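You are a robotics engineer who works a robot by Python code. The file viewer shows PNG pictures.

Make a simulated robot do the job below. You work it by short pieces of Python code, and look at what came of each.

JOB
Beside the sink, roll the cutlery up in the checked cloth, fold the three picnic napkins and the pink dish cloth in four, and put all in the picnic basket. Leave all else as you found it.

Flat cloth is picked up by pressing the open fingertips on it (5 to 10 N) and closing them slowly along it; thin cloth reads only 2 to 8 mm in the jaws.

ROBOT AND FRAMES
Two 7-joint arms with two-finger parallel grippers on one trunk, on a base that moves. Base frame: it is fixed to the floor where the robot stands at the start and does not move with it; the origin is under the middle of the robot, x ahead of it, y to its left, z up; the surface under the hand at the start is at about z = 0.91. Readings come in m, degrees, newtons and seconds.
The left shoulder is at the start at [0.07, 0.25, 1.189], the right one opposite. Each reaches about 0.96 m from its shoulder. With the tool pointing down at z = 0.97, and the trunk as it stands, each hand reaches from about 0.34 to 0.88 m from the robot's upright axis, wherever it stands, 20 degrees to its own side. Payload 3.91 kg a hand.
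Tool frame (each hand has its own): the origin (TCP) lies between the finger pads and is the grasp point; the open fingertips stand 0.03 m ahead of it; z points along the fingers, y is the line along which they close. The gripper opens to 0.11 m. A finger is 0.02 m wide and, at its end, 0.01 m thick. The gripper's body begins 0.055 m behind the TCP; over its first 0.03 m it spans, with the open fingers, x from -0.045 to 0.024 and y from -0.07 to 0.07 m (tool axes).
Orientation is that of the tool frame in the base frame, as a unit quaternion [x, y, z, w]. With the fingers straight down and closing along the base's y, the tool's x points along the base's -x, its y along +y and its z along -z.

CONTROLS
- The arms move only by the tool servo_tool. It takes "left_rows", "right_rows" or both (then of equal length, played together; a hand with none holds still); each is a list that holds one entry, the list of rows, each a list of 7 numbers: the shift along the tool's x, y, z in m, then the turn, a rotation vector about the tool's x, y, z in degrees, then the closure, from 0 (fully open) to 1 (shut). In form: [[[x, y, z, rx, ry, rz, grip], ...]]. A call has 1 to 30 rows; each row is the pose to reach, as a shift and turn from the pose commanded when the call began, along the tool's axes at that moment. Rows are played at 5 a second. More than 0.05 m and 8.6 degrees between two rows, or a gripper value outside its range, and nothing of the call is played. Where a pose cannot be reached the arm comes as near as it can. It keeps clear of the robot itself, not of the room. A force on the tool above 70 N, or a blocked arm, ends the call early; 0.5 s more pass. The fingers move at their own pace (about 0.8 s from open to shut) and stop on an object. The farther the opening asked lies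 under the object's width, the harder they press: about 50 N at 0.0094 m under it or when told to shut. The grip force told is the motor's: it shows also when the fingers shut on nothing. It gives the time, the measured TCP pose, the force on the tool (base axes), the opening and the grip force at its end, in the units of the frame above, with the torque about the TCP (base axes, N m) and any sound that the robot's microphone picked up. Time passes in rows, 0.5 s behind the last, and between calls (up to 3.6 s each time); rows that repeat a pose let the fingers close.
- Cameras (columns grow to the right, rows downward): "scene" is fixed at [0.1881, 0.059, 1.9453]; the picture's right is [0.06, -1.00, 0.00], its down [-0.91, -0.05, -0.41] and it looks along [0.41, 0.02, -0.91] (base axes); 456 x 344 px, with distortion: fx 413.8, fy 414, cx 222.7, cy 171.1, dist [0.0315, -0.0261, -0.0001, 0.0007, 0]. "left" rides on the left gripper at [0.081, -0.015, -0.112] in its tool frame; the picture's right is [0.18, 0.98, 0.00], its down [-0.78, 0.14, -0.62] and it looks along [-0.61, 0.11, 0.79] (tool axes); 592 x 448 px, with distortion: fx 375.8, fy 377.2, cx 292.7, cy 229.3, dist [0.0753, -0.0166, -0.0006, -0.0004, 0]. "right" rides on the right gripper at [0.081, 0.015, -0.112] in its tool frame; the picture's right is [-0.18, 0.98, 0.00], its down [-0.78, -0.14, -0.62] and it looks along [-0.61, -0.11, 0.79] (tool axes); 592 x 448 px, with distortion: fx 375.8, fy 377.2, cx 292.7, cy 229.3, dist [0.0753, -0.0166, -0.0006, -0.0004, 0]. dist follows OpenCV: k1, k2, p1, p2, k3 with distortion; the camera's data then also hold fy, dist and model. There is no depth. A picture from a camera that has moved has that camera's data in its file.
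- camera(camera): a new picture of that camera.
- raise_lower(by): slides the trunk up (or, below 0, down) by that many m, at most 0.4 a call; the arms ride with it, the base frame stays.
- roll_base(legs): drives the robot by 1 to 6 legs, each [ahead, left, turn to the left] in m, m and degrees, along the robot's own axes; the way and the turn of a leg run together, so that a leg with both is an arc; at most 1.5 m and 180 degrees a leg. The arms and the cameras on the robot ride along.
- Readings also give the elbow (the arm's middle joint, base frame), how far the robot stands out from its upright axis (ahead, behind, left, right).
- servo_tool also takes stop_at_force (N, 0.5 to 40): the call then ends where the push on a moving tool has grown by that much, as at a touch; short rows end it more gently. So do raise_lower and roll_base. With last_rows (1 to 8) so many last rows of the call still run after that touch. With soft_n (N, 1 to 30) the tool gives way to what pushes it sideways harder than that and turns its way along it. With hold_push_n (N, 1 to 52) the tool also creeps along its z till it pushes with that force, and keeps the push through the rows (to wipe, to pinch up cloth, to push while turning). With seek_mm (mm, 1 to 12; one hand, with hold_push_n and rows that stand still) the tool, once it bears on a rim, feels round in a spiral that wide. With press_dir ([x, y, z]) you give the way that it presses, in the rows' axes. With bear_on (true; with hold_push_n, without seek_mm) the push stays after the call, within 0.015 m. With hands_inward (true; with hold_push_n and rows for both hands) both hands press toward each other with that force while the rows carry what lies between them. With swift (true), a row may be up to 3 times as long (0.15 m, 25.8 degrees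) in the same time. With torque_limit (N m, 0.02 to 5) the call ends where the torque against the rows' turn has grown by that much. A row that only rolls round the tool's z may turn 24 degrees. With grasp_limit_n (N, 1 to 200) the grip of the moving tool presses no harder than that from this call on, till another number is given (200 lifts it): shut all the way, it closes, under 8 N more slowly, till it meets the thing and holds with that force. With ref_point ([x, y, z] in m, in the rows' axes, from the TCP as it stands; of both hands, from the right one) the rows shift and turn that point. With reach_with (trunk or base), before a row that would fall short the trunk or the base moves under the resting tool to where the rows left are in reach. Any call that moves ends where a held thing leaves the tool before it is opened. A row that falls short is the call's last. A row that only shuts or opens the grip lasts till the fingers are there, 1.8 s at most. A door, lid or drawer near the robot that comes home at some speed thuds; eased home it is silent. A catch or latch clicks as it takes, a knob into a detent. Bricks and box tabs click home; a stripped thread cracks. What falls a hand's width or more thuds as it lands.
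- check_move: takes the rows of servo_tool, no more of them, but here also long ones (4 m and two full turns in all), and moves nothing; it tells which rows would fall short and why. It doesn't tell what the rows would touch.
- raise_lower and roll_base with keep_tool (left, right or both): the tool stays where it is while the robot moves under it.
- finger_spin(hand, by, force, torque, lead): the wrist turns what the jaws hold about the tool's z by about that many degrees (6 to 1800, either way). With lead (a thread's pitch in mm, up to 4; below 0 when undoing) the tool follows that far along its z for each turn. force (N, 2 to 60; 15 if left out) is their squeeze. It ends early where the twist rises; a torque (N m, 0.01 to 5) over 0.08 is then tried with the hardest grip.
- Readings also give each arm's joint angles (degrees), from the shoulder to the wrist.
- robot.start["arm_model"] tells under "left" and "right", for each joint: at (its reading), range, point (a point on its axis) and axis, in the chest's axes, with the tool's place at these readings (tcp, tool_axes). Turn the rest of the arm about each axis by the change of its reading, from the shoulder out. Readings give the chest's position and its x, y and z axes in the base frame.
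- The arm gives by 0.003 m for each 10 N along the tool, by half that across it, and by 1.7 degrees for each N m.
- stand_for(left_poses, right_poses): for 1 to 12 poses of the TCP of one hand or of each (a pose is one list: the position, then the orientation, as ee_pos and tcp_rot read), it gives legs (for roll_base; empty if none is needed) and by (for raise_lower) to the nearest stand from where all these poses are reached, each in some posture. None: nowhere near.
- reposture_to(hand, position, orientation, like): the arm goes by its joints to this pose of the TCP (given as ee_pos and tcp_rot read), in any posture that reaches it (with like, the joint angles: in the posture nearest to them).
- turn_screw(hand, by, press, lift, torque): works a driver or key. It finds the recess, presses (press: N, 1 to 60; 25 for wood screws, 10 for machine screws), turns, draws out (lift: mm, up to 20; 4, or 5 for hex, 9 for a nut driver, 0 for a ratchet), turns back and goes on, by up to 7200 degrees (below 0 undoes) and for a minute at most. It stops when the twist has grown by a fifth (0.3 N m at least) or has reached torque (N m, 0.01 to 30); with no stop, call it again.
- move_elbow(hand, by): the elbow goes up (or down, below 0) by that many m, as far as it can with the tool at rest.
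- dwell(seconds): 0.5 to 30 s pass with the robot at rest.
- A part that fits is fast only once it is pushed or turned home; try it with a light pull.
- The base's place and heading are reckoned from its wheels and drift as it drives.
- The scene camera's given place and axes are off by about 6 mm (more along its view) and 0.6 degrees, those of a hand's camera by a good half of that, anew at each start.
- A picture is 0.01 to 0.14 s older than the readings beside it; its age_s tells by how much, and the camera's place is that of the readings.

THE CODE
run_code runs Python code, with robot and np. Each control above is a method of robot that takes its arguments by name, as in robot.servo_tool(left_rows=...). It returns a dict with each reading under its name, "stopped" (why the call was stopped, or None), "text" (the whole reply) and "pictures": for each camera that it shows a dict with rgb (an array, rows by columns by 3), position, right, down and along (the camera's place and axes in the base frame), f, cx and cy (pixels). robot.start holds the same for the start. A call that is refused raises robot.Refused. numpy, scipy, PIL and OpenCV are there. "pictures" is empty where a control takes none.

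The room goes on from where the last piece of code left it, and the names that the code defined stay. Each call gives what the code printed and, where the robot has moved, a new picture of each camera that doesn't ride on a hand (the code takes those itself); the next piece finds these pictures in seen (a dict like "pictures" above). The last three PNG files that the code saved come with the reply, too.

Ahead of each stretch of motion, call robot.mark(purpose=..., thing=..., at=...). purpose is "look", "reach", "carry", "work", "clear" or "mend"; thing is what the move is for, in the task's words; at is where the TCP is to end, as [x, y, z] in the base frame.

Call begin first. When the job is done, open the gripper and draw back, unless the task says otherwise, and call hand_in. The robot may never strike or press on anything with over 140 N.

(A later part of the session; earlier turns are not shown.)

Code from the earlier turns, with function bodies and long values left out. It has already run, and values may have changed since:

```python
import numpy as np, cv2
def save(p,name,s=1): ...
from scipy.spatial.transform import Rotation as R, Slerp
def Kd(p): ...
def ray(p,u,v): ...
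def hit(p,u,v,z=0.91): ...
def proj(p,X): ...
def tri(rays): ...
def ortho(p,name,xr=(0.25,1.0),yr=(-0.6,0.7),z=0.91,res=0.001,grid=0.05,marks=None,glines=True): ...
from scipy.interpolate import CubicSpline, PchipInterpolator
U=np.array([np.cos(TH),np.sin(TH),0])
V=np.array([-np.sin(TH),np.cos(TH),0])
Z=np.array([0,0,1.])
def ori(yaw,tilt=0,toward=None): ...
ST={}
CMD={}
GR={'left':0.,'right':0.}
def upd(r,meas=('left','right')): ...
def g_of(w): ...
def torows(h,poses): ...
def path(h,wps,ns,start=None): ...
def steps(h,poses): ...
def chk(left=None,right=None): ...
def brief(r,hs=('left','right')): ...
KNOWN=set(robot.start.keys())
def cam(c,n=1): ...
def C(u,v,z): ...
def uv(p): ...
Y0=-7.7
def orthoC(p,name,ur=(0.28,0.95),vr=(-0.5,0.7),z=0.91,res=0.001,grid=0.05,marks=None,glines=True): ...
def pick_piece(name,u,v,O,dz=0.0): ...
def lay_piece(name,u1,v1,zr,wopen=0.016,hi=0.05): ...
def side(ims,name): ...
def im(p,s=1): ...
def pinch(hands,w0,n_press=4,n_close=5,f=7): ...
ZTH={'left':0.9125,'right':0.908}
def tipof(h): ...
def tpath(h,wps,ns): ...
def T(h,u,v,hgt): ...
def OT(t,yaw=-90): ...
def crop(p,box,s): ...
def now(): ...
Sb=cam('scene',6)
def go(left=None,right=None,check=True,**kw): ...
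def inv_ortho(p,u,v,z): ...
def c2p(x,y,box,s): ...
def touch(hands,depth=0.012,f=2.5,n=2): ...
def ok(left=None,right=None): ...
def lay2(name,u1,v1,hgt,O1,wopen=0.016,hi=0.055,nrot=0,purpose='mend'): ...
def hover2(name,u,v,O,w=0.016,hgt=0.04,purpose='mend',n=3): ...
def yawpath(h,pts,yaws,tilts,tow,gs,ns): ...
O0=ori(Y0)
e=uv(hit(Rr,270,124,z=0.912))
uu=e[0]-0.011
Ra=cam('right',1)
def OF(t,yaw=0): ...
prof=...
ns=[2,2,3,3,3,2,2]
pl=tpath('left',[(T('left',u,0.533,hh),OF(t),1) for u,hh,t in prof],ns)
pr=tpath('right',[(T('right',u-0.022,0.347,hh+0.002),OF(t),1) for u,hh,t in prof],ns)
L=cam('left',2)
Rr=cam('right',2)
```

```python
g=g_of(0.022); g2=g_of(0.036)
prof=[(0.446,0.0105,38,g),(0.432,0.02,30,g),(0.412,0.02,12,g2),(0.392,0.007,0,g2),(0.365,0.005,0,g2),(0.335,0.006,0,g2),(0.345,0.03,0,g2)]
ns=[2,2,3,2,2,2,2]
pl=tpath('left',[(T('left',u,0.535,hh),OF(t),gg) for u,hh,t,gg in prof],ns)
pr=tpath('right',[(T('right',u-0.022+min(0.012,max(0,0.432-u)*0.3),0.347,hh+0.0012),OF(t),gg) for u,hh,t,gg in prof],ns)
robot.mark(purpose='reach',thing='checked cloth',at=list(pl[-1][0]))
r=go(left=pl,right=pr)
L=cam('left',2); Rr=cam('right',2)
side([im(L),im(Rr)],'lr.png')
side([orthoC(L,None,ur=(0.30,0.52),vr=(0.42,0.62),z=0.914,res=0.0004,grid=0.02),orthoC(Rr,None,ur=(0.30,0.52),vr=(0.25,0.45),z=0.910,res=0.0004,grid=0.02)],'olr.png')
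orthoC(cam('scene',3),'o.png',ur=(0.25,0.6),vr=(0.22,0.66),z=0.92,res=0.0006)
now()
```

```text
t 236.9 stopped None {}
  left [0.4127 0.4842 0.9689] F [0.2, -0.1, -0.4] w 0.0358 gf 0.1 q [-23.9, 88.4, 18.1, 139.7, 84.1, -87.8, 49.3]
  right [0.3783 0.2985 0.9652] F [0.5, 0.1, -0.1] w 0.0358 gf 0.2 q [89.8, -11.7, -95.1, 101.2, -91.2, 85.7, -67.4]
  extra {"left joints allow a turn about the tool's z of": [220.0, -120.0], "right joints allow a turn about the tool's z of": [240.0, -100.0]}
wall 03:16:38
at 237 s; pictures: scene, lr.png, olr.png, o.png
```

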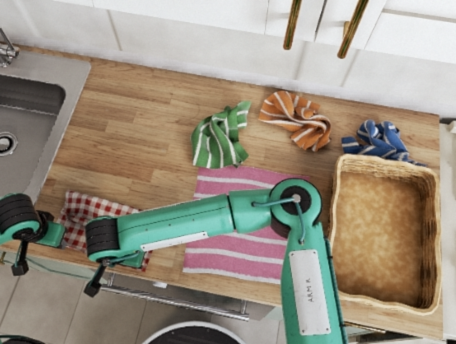

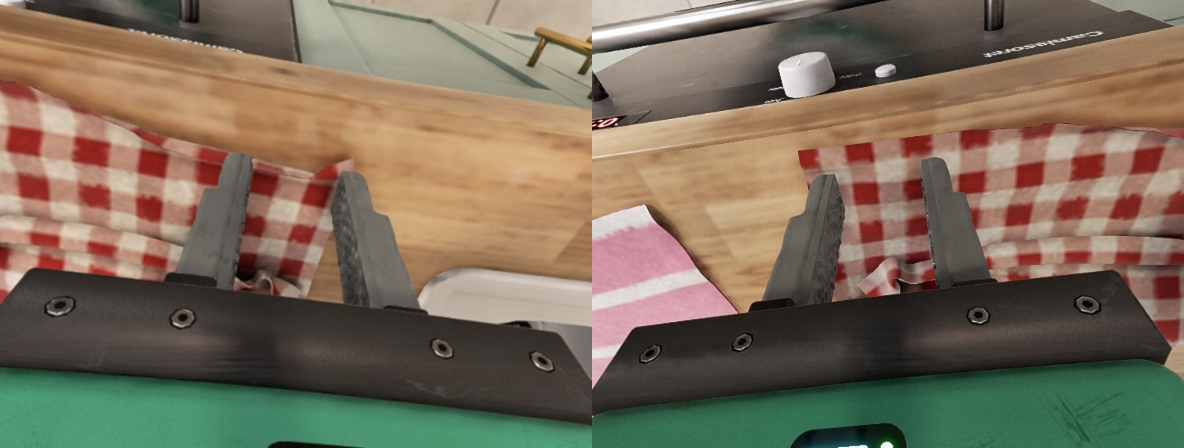

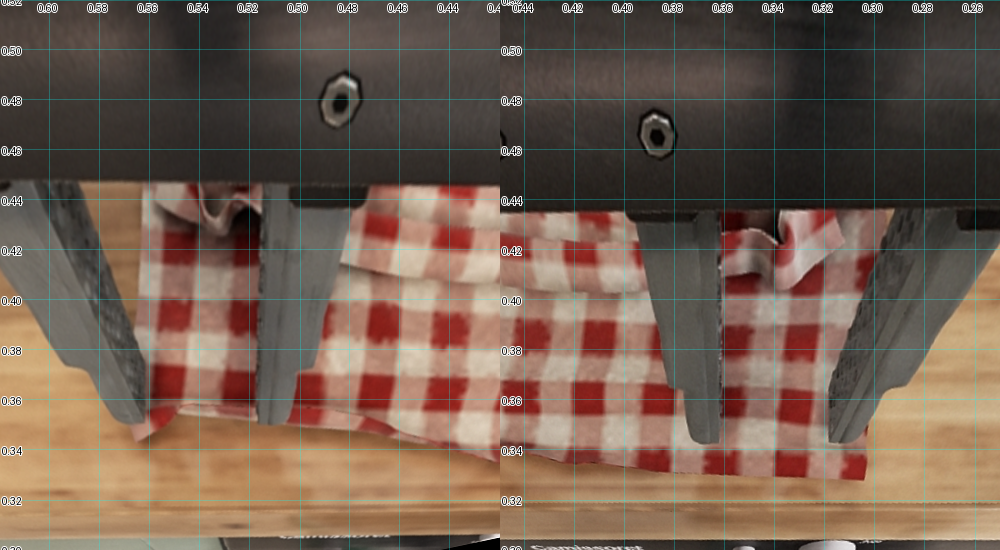

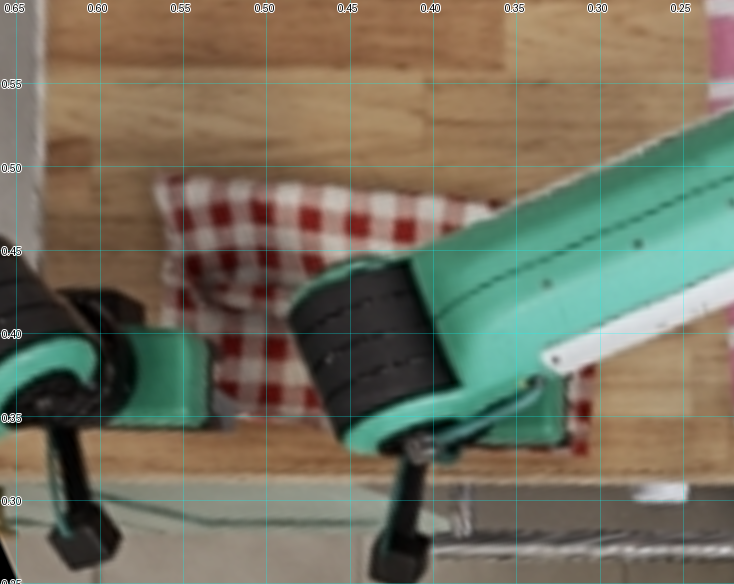

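```python
g2=g_of(0.034)
pl=tpath('left',[(T('left',0.37,0.533,0.02),O0,g2),(T('left',0.37,0.533,0.006),O0,g2),(T('left',0.346,0.533,0.0045),O0,g2),(T('left',0.346,0.533,-0.0005),O0,g2)],[2,1,2,1])
pr=tpath('right',[(T('right',0.34,0.343,0.02),O0,g2),(T('right',0.34,0.343,0.008),O0,g2),(T('right',0.34,0.343,0.002),O0,g2)],[2,2,2])
robot.mark(purpose='reach',thing='checked cloth',at=list(pl[-1][0]))
r=go(left=pl,right=pr)
La=cam('left',1); Ra=cam('right',1)
robot.mark(purpose='work',thing='checked cloth',at=list(pl[-1][0]))
r=pinch(['left','right'],0.034,n_press=2,n_close=2,f=7)
L=cam('left',2); Rr=cam('right',2)
side([crop(x,(140,60,440,300),1.3) for x in (La,L,Ra,Rr)],'lr.png')
now()
```

```text
t 238.4 stopped None {}
  left [0.4143 0.4821 0.9417] F [-0.3, 1.6, 8.8] w 0.0328 gf 0.1 q [-26.1, 92.1, 12.9, 138.8, 80.9, -80.0, 50.4]
  right [0.3823 0.2928 0.9392] F [1.1, 1.2, 6.7] w 0.033 gf 0.4 q [87.9, -10.9, -97.7, 101.0, -93.6, 83.7, -68.1]
  extra {"left joints allow a turn about the tool's z of": [220.0, -120.0], "right joints allow a turn about the tool's z of": [250.0, -100.0]}
t 242.6 stopped None {}
  left [0.4135 0.4805 0.9417] F [0.0, -5.1, 7.6] w 0.0012 gf 50.4 q [-25.9, 92.3, 12.6, 139.0, 81.0, -79.6, 50.6]
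  right [0.3824 0.2948 0.9393] F [0.9, 6.3, 6.6] w 0.0016 gf 38.3 q [87.8, -11.1, -97.6, 100.8, -93.7, 83.5, -68.1]
  extra {'left_mean force': [-0.09, -4.26, 6.88], 'right_mean force': [1.01, 3.96, 6.9], "left joints allow a turn about the tool's z of": [220.0, -120.0], "right joints allow a turn about the tool's z of": [250.0, -100.0]}
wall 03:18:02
at 243 s; pictures: scene, lr.png
```

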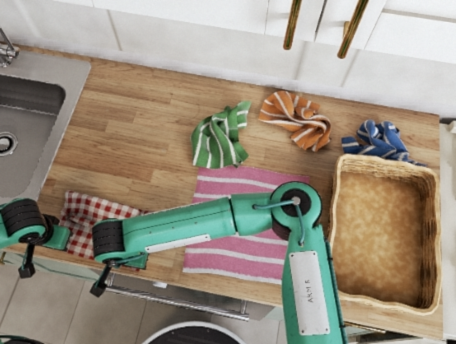

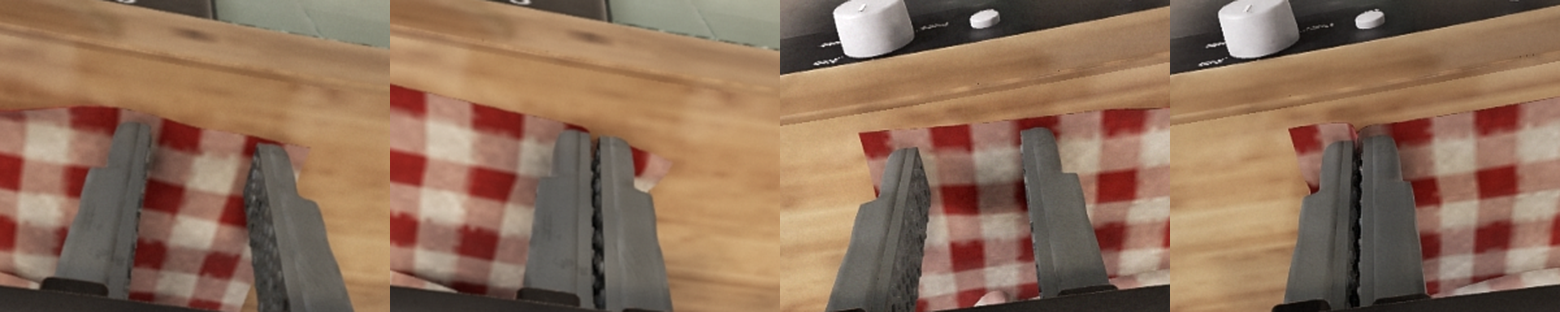

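```python
prof=[(0.352,0.028,-2),(0.385,0.066,-8),(0.44,0.082,-15),(0.495,0.062,-22),(0.536,0.04,-28)]
ns=[2,3,3,3,4]
pl=tpath('left',[(T('left',u,0.528,hh),OF(t),1) for u,hh,t in prof],ns)
pr=tpath('right',[(T('right',u-0.008-0.0035*i,0.347,hh*0.92+0.002),OF(t),1) for i,(u,hh,t) in enumerate(prof)],ns)
robot.mark(purpose='work',thing='checked cloth',at=list(pl[-1][0]))
r=go(left=pl,right=pr)
L=cam('left',2); Rr=cam('right',2)
side([im(L),im(Rr)],'lr.png')
orthoC(cam('scene',3),'o.png',ur=(0.35,0.65),vr=(0.22,0.66),z=0.93,res=0.0005)
now()
```

```text
t 246.0 stopped None {}
  left [0.6166 0.4513 0.9745] F [0.0, -0.8, -0.5] w 0.0012 gf 50.5 q [-60.1, 137.7, 34.2, 88.0, 129.2, -84.4, 23.6]
  right [0.5697 0.2714 0.9698] F [1.0, 0.6, 0.2] w 0.0016 gf 37.9 q [83.2, -13.4, -87.4, 54.1, -72.3, 100.0, -110.4]
  extra {"left joints allow a turn about the tool's z of": [200.0, -150.0], "right joints allow a turn about the tool's z of": [300.0, -60.0]}
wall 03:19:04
at 246 s; pictures: scene, lr.png, o.png
```

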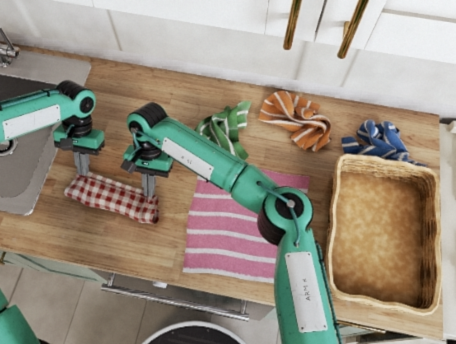

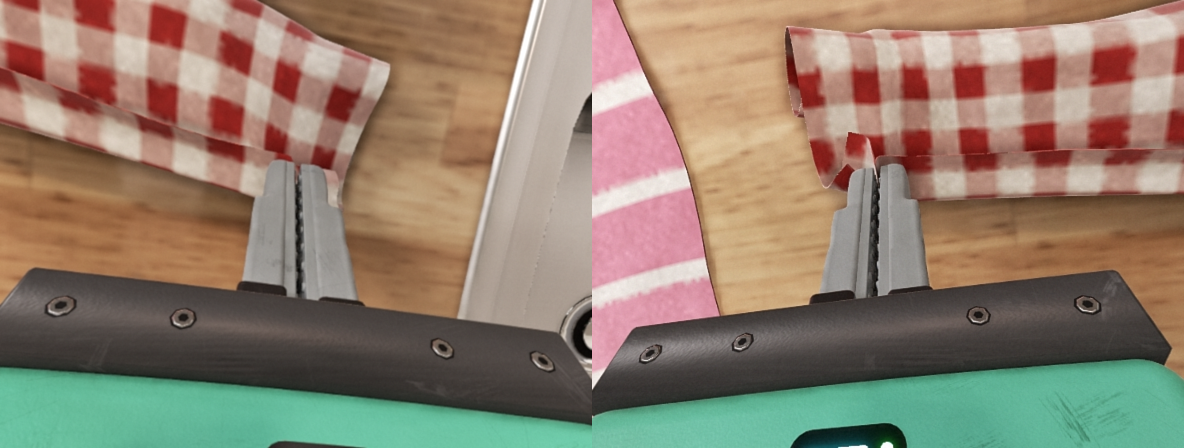

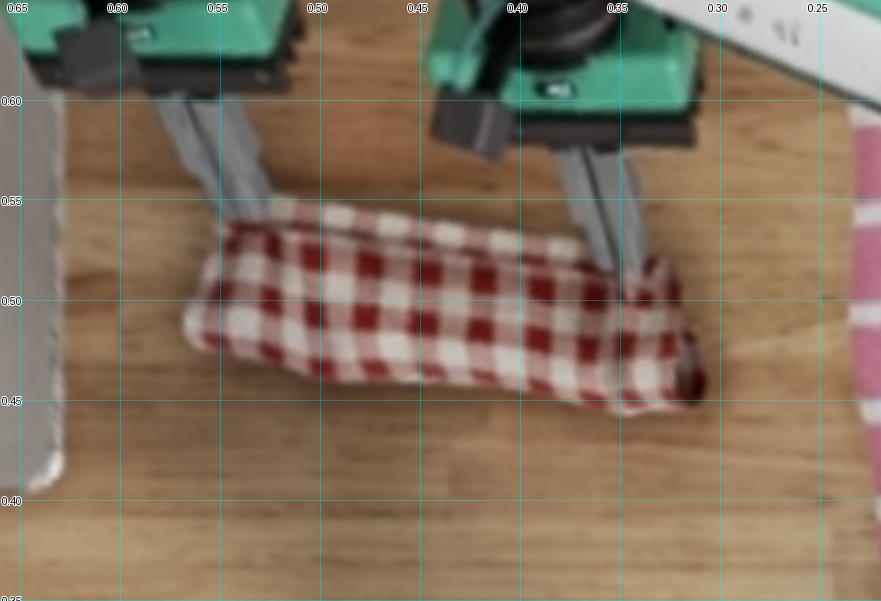

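```python
g=g_of(0.03)
pl=tpath('left',[(T('left',0.524,0.528,0.066),OF(-36),1),(T('left',0.524,0.528,0.066),OF(-36),g),(T('left',0.54,0.53,0.085),OF(-30),g)],[3,2,2])
pr=tpath('right',[(T('right',0.503,0.347,0.064),OF(-36),1),(T('right',0.503,0.347,0.064),OF(-36),g),(T('right',0.519,0.345,0.083),OF(-30),g)],[3,2,2])
robot.mark(purpose='work',thing='checked cloth',at=list(pl[-1][0]))
r=go(left=pl,right=pr)
L=cam('left',2); Rr=cam('right',2)
side([im(L),im(Rr)],'lr.png')
orthoC(cam('scene',3),'o.png',ur=(0.35,0.65),vr=(0.22,0.66),z=0.925,res=0.0005)
now()
```

```text
t 248.8 stopped None {}
  left [0.6214 0.4524 1.0197] F [0.1, 0.0, -0.6] w 0.0304 gf 0.1 q [-56.9, 138.4, 34.8, 86.0, 131.7, -90.8, 22.6]
  right [0.5751 0.2687 1.0134] F [0.5, 0.1, -0.4] w 0.0296 gf 0.1 q [86.1, -14.0, -84.7, 51.6, -69.2, 104.4, -110.4]
  extra {"left joints allow a turn about the tool's z of": [200.0, -150.0], "right joints allow a turn about the tool's z of": [300.0, -60.0]}
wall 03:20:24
at 249 s; pictures: scene, lr.png, o.png
```

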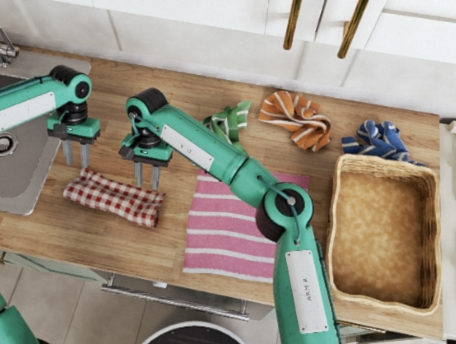

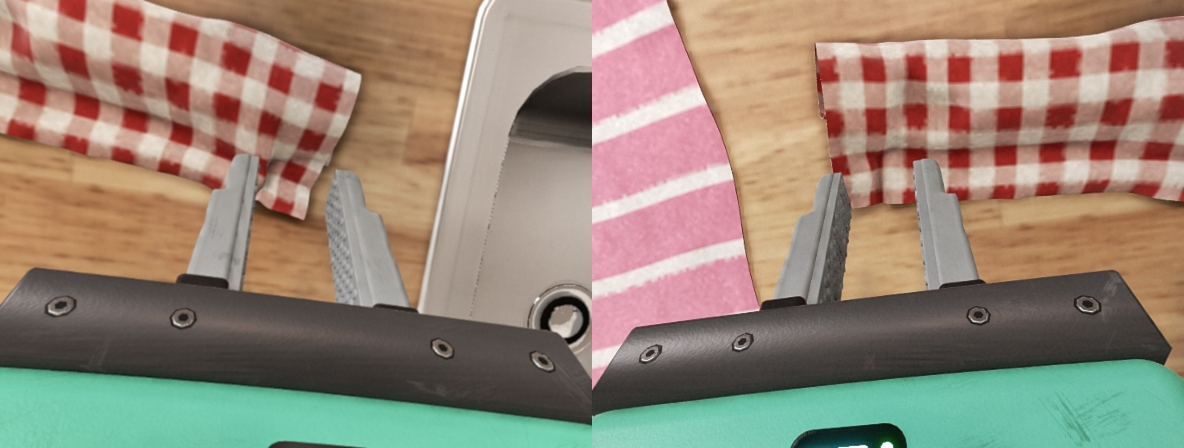

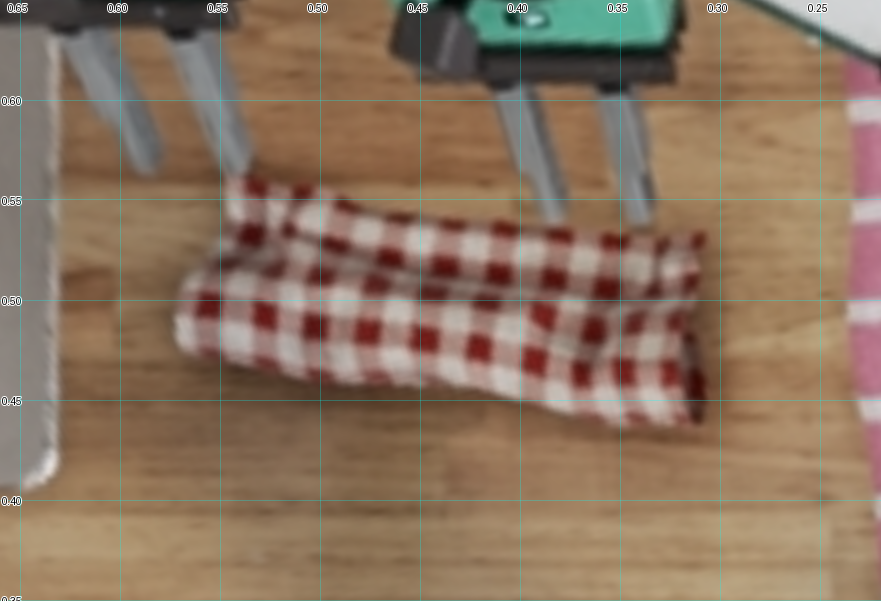

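```python
def pair(cu,cv,hgt,ang,span,lean=0):
    """poses of both tips; ang = turn of the roll's axis from +V (deg, ccw); closing across the roll"""
    a=R.from_euler('z',ang,degrees=True)
    ax=a.apply(V); tail=a.apply(U)
    O=ori(Y0-90+ang,lean,tail)
    c=C(cu,cv,0)
    return (c+ax*span/2+Z*(ZTH['left']+hgt),O),(c-ax*span/2+Z*(ZTH['right']+0.001+hgt),O)
def tcp(tip,O,g): return (tip-O.apply([0,0,0.03]),O,g)
seq=[(0.483,0.435,0.05,-6.7,0),(0.483,0.435,0.0,-6.7,0),(0.483,0.435,0.15,-6.7,0),(0.50,0.25,0.16,40,5),(0.525,0.0,0.16,90,12),(0.525,0.035,0.015,90,12)]
pl=[];pr=[]
for cu,cv,hh,an,le in seq:
    a,b=pair(cu,cv,hh,an,0.228,le); pl.append(tcp(*a,1)); pr.append(tcp(*b,1))
print(ok(pl,pr))
print(robot.stand_for(left_poses=[[*pl[-1][0]-0.2*V,*pl[-1][1].as_quat()]],right_poses=[[*pr[-1][0]-0.2*V,*pr[-1][1].as_quat()]])['text'])
```

```text
(False, 'left hand would fall short: row 5, 6 (row 5: joint 1, 2 at its end (1 is at the shoulder); short by 0.26 m and 39.0 degrees; the last pose is in reach with the trunk moved by 0.1 m; with reach_with the robot looks for a place from which the rows are in reach)')
legs: [[0.0, -0.15, 0.0]]
by: 0.1
at 249 s; pictures: scene
```

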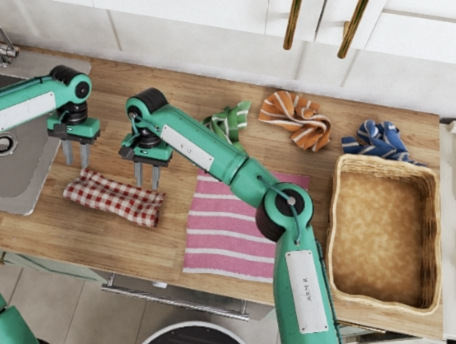

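```python
from scipy.optimize import least_squares
AM=robot.start['arm_model']
def fk(h,q,pts=False):
    m=AM[h]; Rr_=np.eye(3); t=np.zeros(3); P=[]
    for i in range(7):
        a=np.array(m['axis'][i],float); a/=np.linalg.norm(a); p=np.array(m['point'][i],float)
        P.append(Rr_@p+t)
        Ri=R.from_rotvec(a*np.radians(q[i]-m['at'][i])).as_matrix()
        t=Rr_@(p-Ri@p)+t; Rr_=Rr_@Ri
    pos=Rr_@np.array(m['tcp'])+t; O=Rr_@np.array(m['tool_axes']).T
    return (pos,O,np.array(P)) if pts else (pos,O)
def chest(shift=np.zeros(3)):
    return np.array(ST['chest position'])+shift, np.array(ST['chest axes']).T
def ik(h,pos,O,q0,shift=np.zeros(3),wq=0.002):
    cp,cR=chest(shift); p=cR.T@(pos-cp); Om=cR.T@O.as_matrix()
    rg=np.array(AM[h]['range'])
    def f(q):
        a,b=fk(h,q); return np.concatenate([(a-p)*100,R.from_matrix(b@Om.T).as_rotvec()*20,(q-q0)*wq])
    s=least_squares(f,np.clip(q0,rg[:,0]+1,rg[:,1]-1),bounds=(rg[:,0],rg[:,1]))
    a,b,Pp=fk(h,s.x,True)
    return s.x,np.linalg.norm(a-p),uv(cR@Pp[3]+cp)
q=np.array(ST['left_joint angles']); a,b,Pp=fk('left',q,True); cp,cR=chest()
print(cR@a+cp,ST['left_ee_pos'],cR@Pp[3]+cp,ST['left_elbow'])
qn=np.array([105,60,-110,110,95,-80,-45.])
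for sh in (-0.2,-0.25,-0.3):
  for hh in (0.16,0.015):
    a,b=pair(0.525,-0.165,hh,90,0.228,12)
    for h,x,q0 in (('left',a,np.array([90,-5,-95,100,90,-85,80.])),('right',b,np.array([92,20,-95,80,-90,85,-130.]))):
        p,O,_=tcp(*x,1); s,e,el=ik(h,p,O,q0,shift=sh*V); print(sh,hh,h,np.round(s),round(e,4),np.round(el,2))
a,b=pair(0.483,0.435,0.06,-6.7,0.228)
p,O,_=tcp(*a,1); s,e,el=ik('left',p,O,qn); print(np.round(s),e,el)
for k in np.linspace(0,1,6):
    a_,b_,Pp=fk('left',q+(s-q)*k,True); print(k,np.round(uv(cR@a_+cp),2),np.round(uv(cR@Pp[3]+cp),2))
```

```text
[0.61782782 0.45042949 1.02212958] [0.6214, 0.4524, 1.0197] [0.42198703 0.60448357 1.34515921] [0.4199, 0.6052, 1.3462]
-0.2 0.16 left [ 104.   -3.  -89.   97.  106. -101.  100.] 0.0 [0.46 0.16 1.29]
-0.2 0.16 right [  97.   33.  -86.   88.  -78.   88. -124.] 0.0 [ 0.41 -0.5   1.23]
-0.2 0.015 left [ 92.  -4. -99.  98.  93. -92. 102.] 0.0 [0.47 0.15 1.2 ]
-0.2 0.015 right [  86.   33.  -92.   89.  -86.   76. -126.] 0.0 [ 0.41 -0.5   1.17]
-0.25 0.16 left [ 105.    4.  -89.  104.  107. -100.  100.] 0.0 [0.46 0.16 1.3 ]
-0.25 0.16 right [  97.   27.  -86.   85.  -78.   87. -121.] 0.0 [ 0.43 -0.51  1.24]
-0.25 0.015 left [  93.    3. -100.  106.   93.  -91.  102.] 0.0 [0.47 0.15 1.21]
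-0.25 0.015 right [  86.   27.  -92.   86.  -87.   76. -122.] 0.0 [ 0.43 -0.52  1.17]
-0.3 0.16 left [ 105.   11.  -90.  111.  107. -100.  100.] 0.0 [0.45 0.16 1.3 ]
-0.3 0.16 right [  97.   21.  -86.   82.  -79.   86. -118.] 0.0 [ 0.45 -0.52  1.24]
-0.3 0.015 left [  93.   10. -101.  112.   92.  -91.  102.] 0.0 [0.47 0.15 1.21]
-0.3 0.015 right [  86.   21.  -92.   83.  -88.   76. -119.] 0.0 [ 0.45 -0.53  1.16]
[ 108.   73. -110.  114.   93.  -85.  -56.] 1.3858785740453899e-06 [0.20495355 0.7747659  1.22667526]
0.0 [0.55 0.53 1.02] [0.34 0.66 1.35]
0.2 [0.47 0.71 1.1 ] [0.18 0.72 1.4 ]
0.4 [0.38 0.78 1.06] [0.07 0.77 1.34]
0.6000000000000001 [0.38 0.73 0.98] [0.05 0.8  1.23]
0.8 [0.44 0.63 0.96] [0.12 0.8  1.18]
1.0 [0.5  0.55 1.  ] [0.2  0.77 1.23]
at 249 s; pictures: none, as the robot has not moved
```

```python
OE=ori(Y0-96.7)
tl=T('left',0.497,0.549,0.085)
robot.mark(purpose='reach',thing='cutlery roll',at=list(tl+0.03*Z))
r=robot.reposture_to(hand='left',position=list(map(float,tl+0.03*Z)),orientation=list(map(float,OE.as_quat())),like=[110,70,-110,112,95,-85,-55]); upd(r,('left',)); brief(r,['left']); print(r['left_elbow'],{k:v for k,v in r.items() if k not in KNOWN})
pr=tpath('right',[(T('right',0.472,0.322,0.06),OE,g_of(0.075))],[13])
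pl=tpath('left',[(T('left',0.497,0.549,0.06),OE,g_of(0.075))],[13])
r=go(left=pl,right=pr)
L=cam('left',2); Rr=cam('right',2)
side([im(L),im(Rr)],'lr.png')
side([orthoC(L,None,ur=(0.40,0.60),vr=(0.42,0.62),z=0.922,res=0.0004,grid=0.02),orthoC(Rr,None,ur=(0.40,0.60),vr=(0.22,0.42),z=0.918,res=0.0004,grid=0.02)],'olr.png')
now()
```

```text
t 255.7 stopped None {}
  left [0.5656 0.4772 1.0275] F [0.1, -0.4, -0.3] w 0.0304 gf 0.0 q [107.3, 73.0, -105.4, 114.8, 95.0, -88.8, -55.2]
[0.303, 0.7419, 1.225] {}
t 258.7 stopped None {}
  left [0.566  0.4775 1.0023] F [0.0, -0.4, 0.0] w 0.0752 gf 0.1 q [104.5, 72.9, -106.2, 114.9, 92.6, -86.2, -55.6]
  right [0.5108 0.2536 0.9948] F [0.6, 0.2, -0.3] w 0.0746 gf 0.0 q [97.6, -4.9, -98.3, 88.4, -82.2, 81.7, 9.0]
  extra {"left joints allow a turn about the tool's z of": [110.0, -220.0], "right joints allow a turn about the tool's z of": [180.0, -180.0]}
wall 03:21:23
at 259 s; pictures: scene, lr.png, olr.png
```

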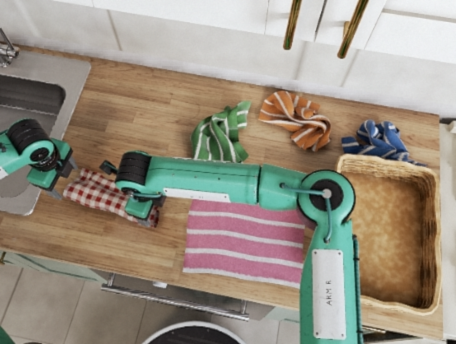

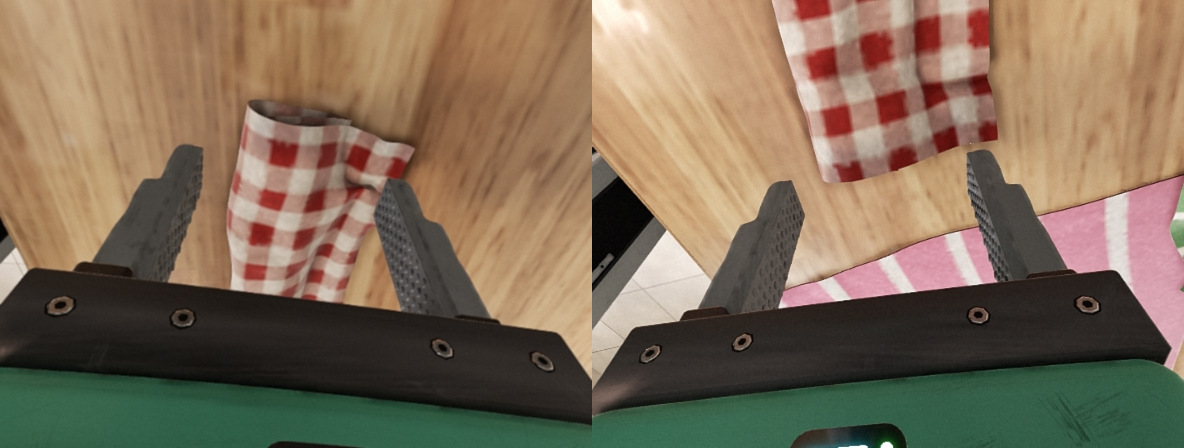

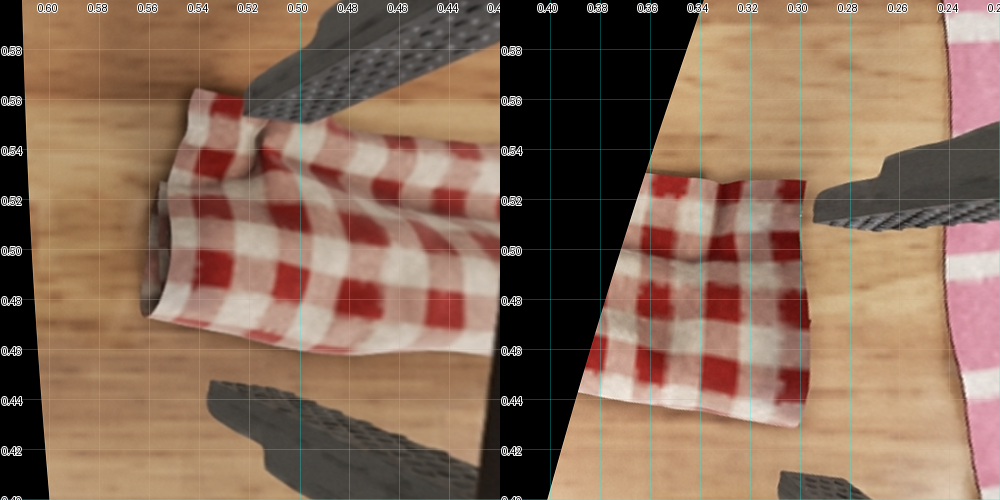

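```python
g=g_of(0.074)
pl=tpath('left',[(T('left',0.499,0.546,0.02),OE,g),(T('left',0.499,0.546,0.0015),OE,g)],[2,3])
pr=tpath('right',[(T('right',0.470,0.321,0.02),OE,g),(T('right',0.470,0.321,0.0035),OE,g)],[2,3])
pl+=[(pl[-1][0],OE,1.0)]*2; pr+=[(pr[-1][0],OE,1.0)]*2
robot.mark(purpose='reach',thing='cutlery roll',at=list(pl[-1][0]))
r=go(left=pl,right=pr)
La=cam('left',1); Ra=cam('right',1)
side([im(La),im(Ra)],'lr0.png')
if min(r['left_grip_width'],r['right_grip_width'])>0.001:
    robot.mark(purpose='carry',thing='cutlery roll',at=list(C(0.41,-0.165,0.96)))
    pl=tpath('left',[(T('left',0.499,0.546,0.05),OE,1)],[5]); pr=tpath('right',[(T('right',0.470,0.321,0.052),OE,1)],[5])
    r=go(left=pl,right=pr)
    L=cam('left',2); Rr=cam('right',2)
    side([im(L),im(Rr)],'lr.png')
    crop(cam('scene',3),(30,140,190,250),7).save('s.png')
now()
```

```text
t 265.3 stopped None {}
  left [0.5681 0.4741 0.9442] F [0.1, 0.0, 0.9] w 0.0032 gf 49.9 q [98.1, 71.7, -107.9, 114.1, 87.7, -79.8, -54.7]
  right [0.508  0.2528 0.9388] F [0.2, 0.4, 2.3] w 0.0024 gf 10.0 q [93.3, -5.3, -102.2, 88.4, -86.3, 77.8, 9.7]
  extra {'left_mean force': [0.07, 0.12, 0.77], 'right_mean force': [0.29, 0.32, 2.24], "left joints allow a turn about the tool's z of": [110.0, -220.0], "right joints allow a turn about the tool's z of": [160.0, -180.0]}
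t 267.3 stopped None {}
  left [0.5678 0.4744 0.992 ] F [0.0, -0.3, -1.1] w 0.0032 gf 49.7 q [104.4, 72.2, -107.3, 114.8, 92.0, -85.2, -55.1]
  right [0.5082 0.2531 0.9877] F [0.7, -0.1, -1.4] w 0.0024 gf 10.1 q [97.1, -4.7, -98.4, 89.1, -82.7, 81.4, 9.5]
  extra {"left joints allow a turn about the tool's z of": [110.0, -220.0], "right joints allow a turn about the tool's z of": [180.0, -180.0]}
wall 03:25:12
at 269 s; pictures: scene, lr0.png, lr.png, s.png
```

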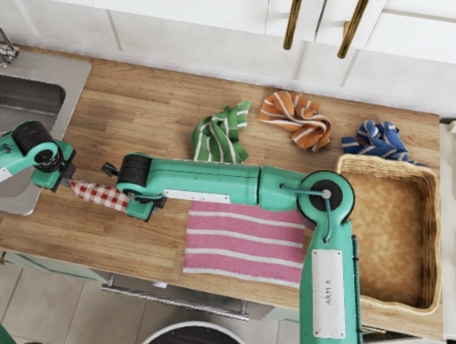

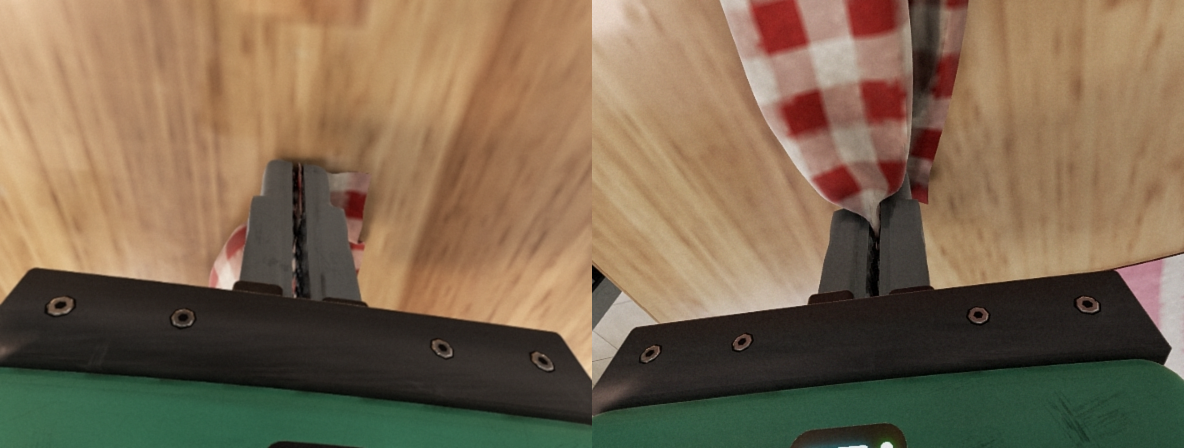

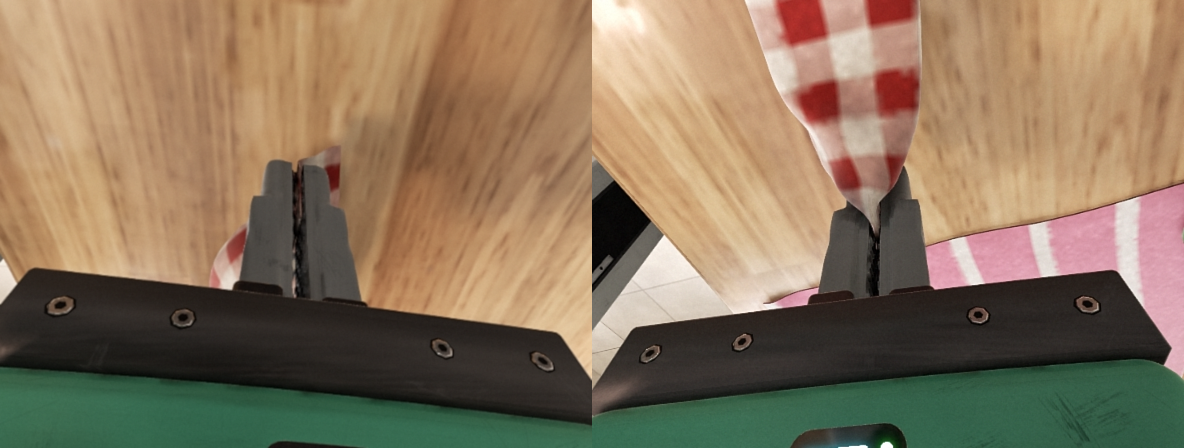

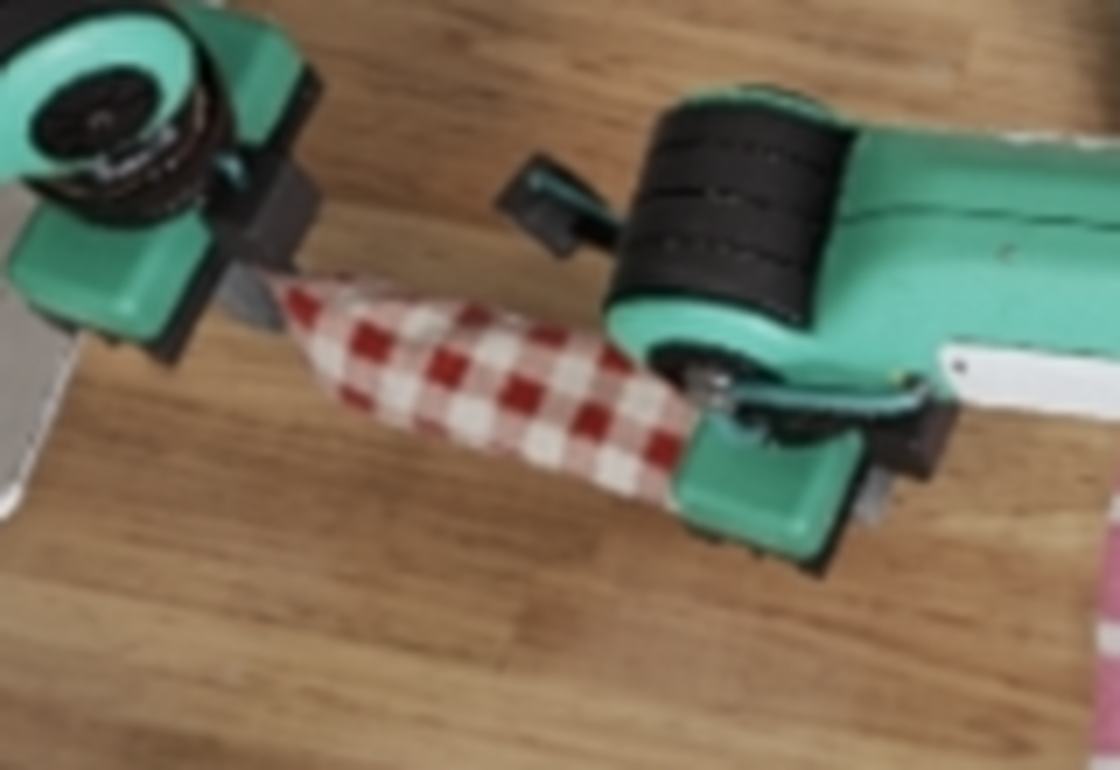

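```python
def pair_path(keys,ns,span):
    t=np.concatenate([[0],np.cumsum(ns)]); K=PchipInterpolator(t,np.array(keys,float))(np.arange(1,t[-1]+1))
    pl=[];pr=[]
    for cu,cv,hh,an,le in K:
        a,b=pair(cu,cv,hh,an,span,le); pl.append(tcp(*a,1)); pr.append(tcp(*b,1))
    return pl,pr
a=uv(tipof('left')); b=uv(tipof('right')); SP=np.linalg.norm((a-b)[:2]); an0=np.degrees(np.arctan2(-(a[0]-b[0]),a[1]-b[1])); c0=(a+b)/2
print(SP,an0,c0)
pl,pr=pair_path([(c0[0],c0[1],0.05,an0,0),(0.487,0.41,0.095,an0+6,0),(0.505,0.22,0.155,43,4),(0.523,0.0,0.165,87,9),(0.524,-0.02,0.165,90,10)],[3,10,10,3],SP)
print(steps('left',pl),steps('right',pr),ok(pl,pr))
robot.mark(purpose='carry',thing='cutlery roll',at=list(C(0.41,-0.165,0.96)))
r=go(left=pl,right=pr)
r=robot.roll_base(legs=[[0.0,-0.2,0.0]]); upd(r); brief(r); print(r['robot x, y, heading'],uv(tipof('left')),uv(tipof('right')))
L=cam('left',2); Rr=cam('right',2)
side([im(L),im(Rr)],'lr.png')
crop(cam('scene',3),(230,100,456,344),4).save('s.png')
now()
```

```text
0.22686119103980745 -7.344299289502695 [0.4845  0.4335  0.96125]
(np.float64(0.03601602746186585), np.float64(5.395306887107453)) (np.float64(0.021801969595401087), np.float64(5.395306887107453)) (True, 'every row is in reach')
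t 279.2 stopped None {}
  left [ 0.401  -0.0799  1.1045] F [-1.0, -0.4, -1.3] w 0.003 gf 50.5 q [118.0, -10.6, -99.6, 89.9, 118.6, -86.7, 94.4]
  right [ 0.6271 -0.1123  1.1022] F [1.7, 0.0, -1.1] w 0.0024 gf 9.5 q [97.3, 38.2, -85.6, 89.7, -78.3, 91.2, -127.3]
  extra {"left joints allow a turn about the tool's z of": [270.0, -90.0], "right joints allow a turn about the tool's z of": [320.0, -40.0]}
t 281.5 stopped None {}
  left [ 0.3736 -0.2752  1.1047] F [-1.0, -0.3, -1.5] w 0.003 gf 50.3 q [118.0, -10.4, -99.6, 90.0, 118.6, -86.7, 94.4]
  right [ 0.5989 -0.3089  1.102 ] F [1.7, 0.0, -1.0] w 0.0024 gf 9.8 q [97.3, 38.2, -85.6, 89.7, -78.3, 91.1, -127.3]
[-0.0135, -0.0452, -8.1] [ 0.40725514 -0.21738515  1.075168  ] [ 0.6348014  -0.22078445  1.07243438]
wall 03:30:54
at 282 s; pictures: scene, lr.png, s.png
```

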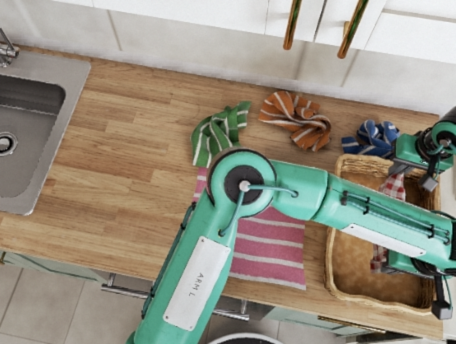

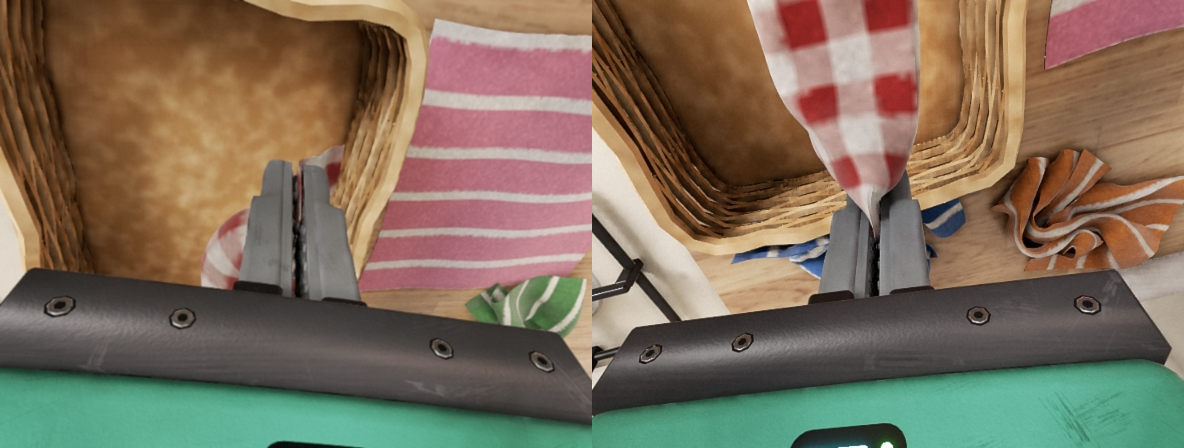

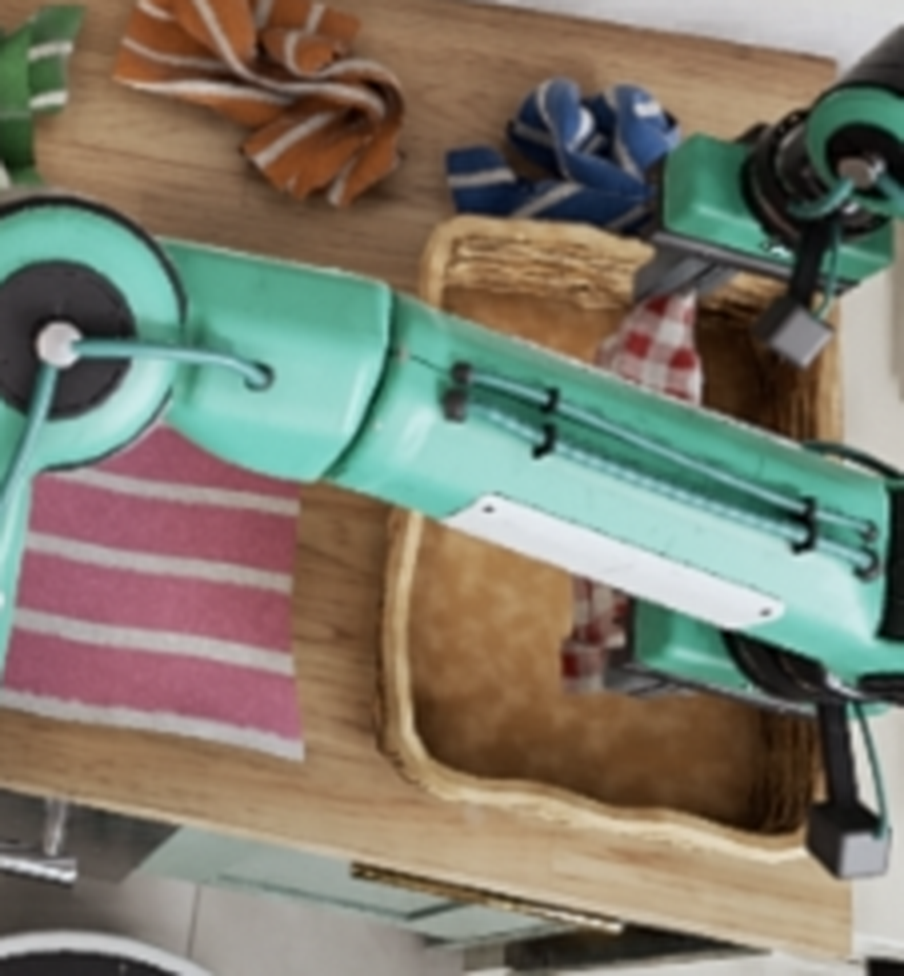

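```python
Lb,Rb=L,Rr
side([orthoC(p,None,ur=(0.30,0.76),vr=(-0.40,-0.06),z=z,res=0.001,grid=0.05) for p in (L,Rr) for z in (0.92,1.0)],'o.png')
# rim corners seen by a hand camera and by the scene camera
print(uv(tri([ray(L,415,22),ray(Sb,*c2p(115,925,(310,110),5))])[0]), uv(tri([ray(Rr,418,165),ray(Sb,*c2p(160,240,(310,110),5))])[0]), uv(tri([ray(Rr,115,247),ray(Sb,*c2p(625,305,(310,110),5))])[0]))
print(uv(tri([ray(L,433,18),ray(Sb,306,290)])[0]), uv(tri([ray(Rr,453,68),ray(Sb,309,176)])[0]))
```

```text
[ 0.35466121 -0.13437255  0.97729734] [ 0.69515607 -0.12592732  0.98916599] [ 0.71641092 -0.36362782  0.96393115]
[ 0.3623538  -0.08582986  0.90940312] [ 0.6660938  -0.06087299  0.90607459]
at 282 s; pictures: o.png
```

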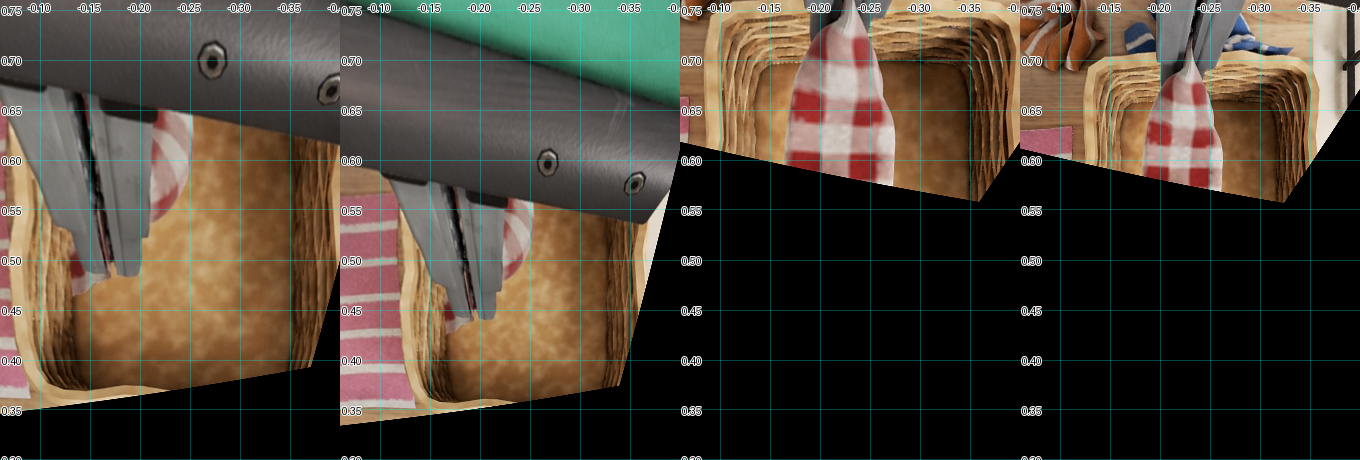

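```python
a=uv(tipof('left')); b=uv(tipof('right')); c0=(a+b)/2; an0=np.degrees(np.arctan2(-(a[0]-b[0]),a[1]-b[1])); print(c0,an0)
pl,pr=pair_path([(c0[0],c0[1],0.163,an0,10),(0.526,-0.228,0.07,90,10),(0.527,-0.222,0.048,90,10),(0.527,-0.195,0.03,90,11),(0.527,-0.168,0.019,90,12)],[5,2,3,4],SP)
robot.mark(purpose='carry',thing='cutlery roll',at=list(pl[-1][0]))
r=go(left=pl,right=pr)
L=cam('left',2); Rr=cam('right',2)
side([im(L),im(Rr)],'lr.png')
now()
```

```text
[ 0.52102827 -0.2190848   1.07380119] 89.14412634815437
t 285.0 stopped None {}
  left [ 0.3861 -0.2284  0.961 ] F [-0.6, -0.6, -0.8] w 0.003 gf 50.2 q [108.8, -8.8, -112.3, 97.9, 108.2, -75.3, 98.8]
  right [ 0.6111 -0.258   0.9577] F [0.9, -0.2, -0.8] w 0.0024 gf 9.6 q [85.8, 33.6, -90.2, 89.3, -87.0, 77.4, -125.5]
  extra {"left joints allow a turn about the tool's z of": [270.0, -80.0], "right joints allow a turn about the tool's z of": [300.0, -40.0]}
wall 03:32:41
at 285 s; pictures: scene, lr.png
```

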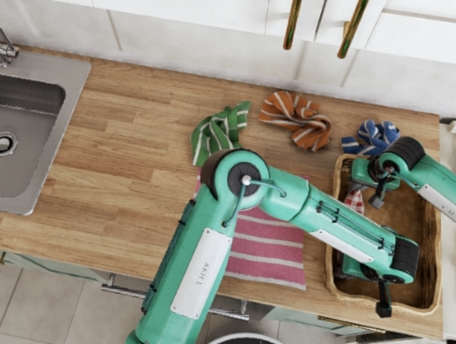

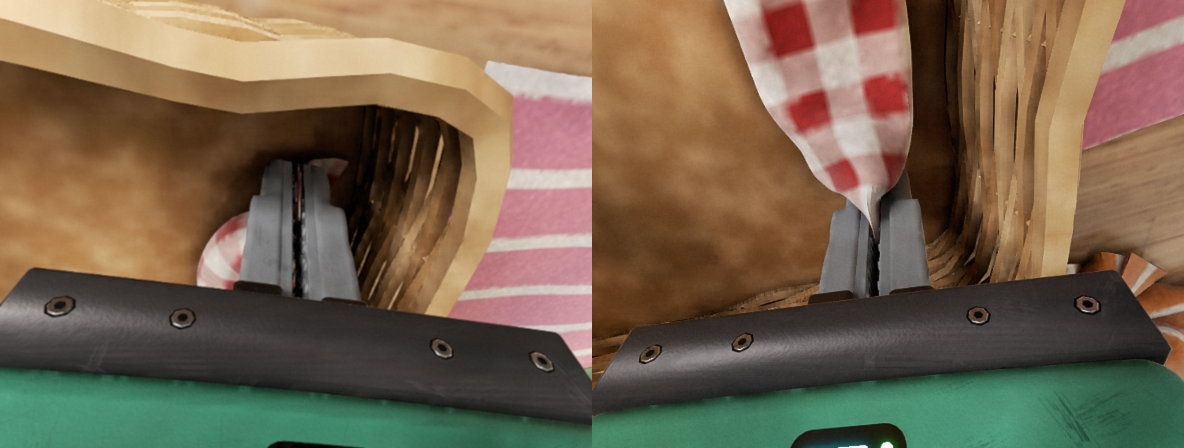

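```python
pl,pr=pair_path([(0.527,-0.168,0.019,90,12),(0.527,-0.166,0.011,90,12)],[2],SP)
g=g_of(0.03)
pl+=[(pl[-1][0],pl[-1][1],g)]*2; pr+=[(pr[-1][0],pr[-1][1],g)]*2
robot.mark(purpose='carry',thing='cutlery roll',at=list(pl[-1][0]))
r=go(left=pl,right=pr)
pl=tpath('left',[(T('left',0.414,-0.176,0.06),CMD['left'][1],g),(T('left',0.42,-0.18,0.14),ori(Y0,5,V),g)],[3,3])
pr=tpath('right',[(T('right',0.64,-0.176,0.06),CMD['right'][1],g),(T('right',0.63,-0.19,0.14),ori(Y0,5,V),g)],[3,3])
robot.mark(purpose='clear',thing='cutlery roll',at=list(pl[-1][0]))
r=go(left=pl,right=pr)
L=cam('left',3); Rr=cam('right',3)
side([im(L,1.2),im(Rr,1.2)],'lr.png')
now()
```

```text
t 290.6 stopped None {}
  left [ 0.3863 -0.2265  0.9531] F [0.0, -0.6, -0.1] w 0.03 gf 0.1 q [108.1, -8.8, -112.9, 98.0, 107.6, -74.9, 99.0]
  right [ 0.6118 -0.2565  0.9498] F [0.4, 0.1, 0.0] w 0.0304 gf 0.0 q [85.2, 33.4, -90.4, 89.0, -87.4, 76.8, -125.6]
  extra {'left_mean force': [0.02, -0.6, -0.21], 'right_mean force': [0.65, 0.01, -0.16], "left joints allow a turn about the tool's z of": [270.0, -80.0], "right joints allow a turn about the tool's z of": [300.0, -40.0]}
t 292.3 stopped None {}
  left [ 0.3913 -0.2369  1.0826] F [0.2, -0.5, -0.1] w 0.03 gf 0.0 q [116.4, -2.7, -101.9, 98.2, 115.3, -79.5, 94.8]
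  right [ 0.5981 -0.2757  1.0786] F [0.4, 0.4, -0.4] w 0.0304 gf 0.0 q [96.4, 33.7, -87.5, 90.4, -82.0, 91.8, -123.0]
  extra {"left joints allow a turn about the tool's z of": [270.0, -100.0], "right joints allow a turn about the tool's z of": [300.0, -40.0]}
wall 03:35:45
at 292 s; pictures: scene, lr.png
```

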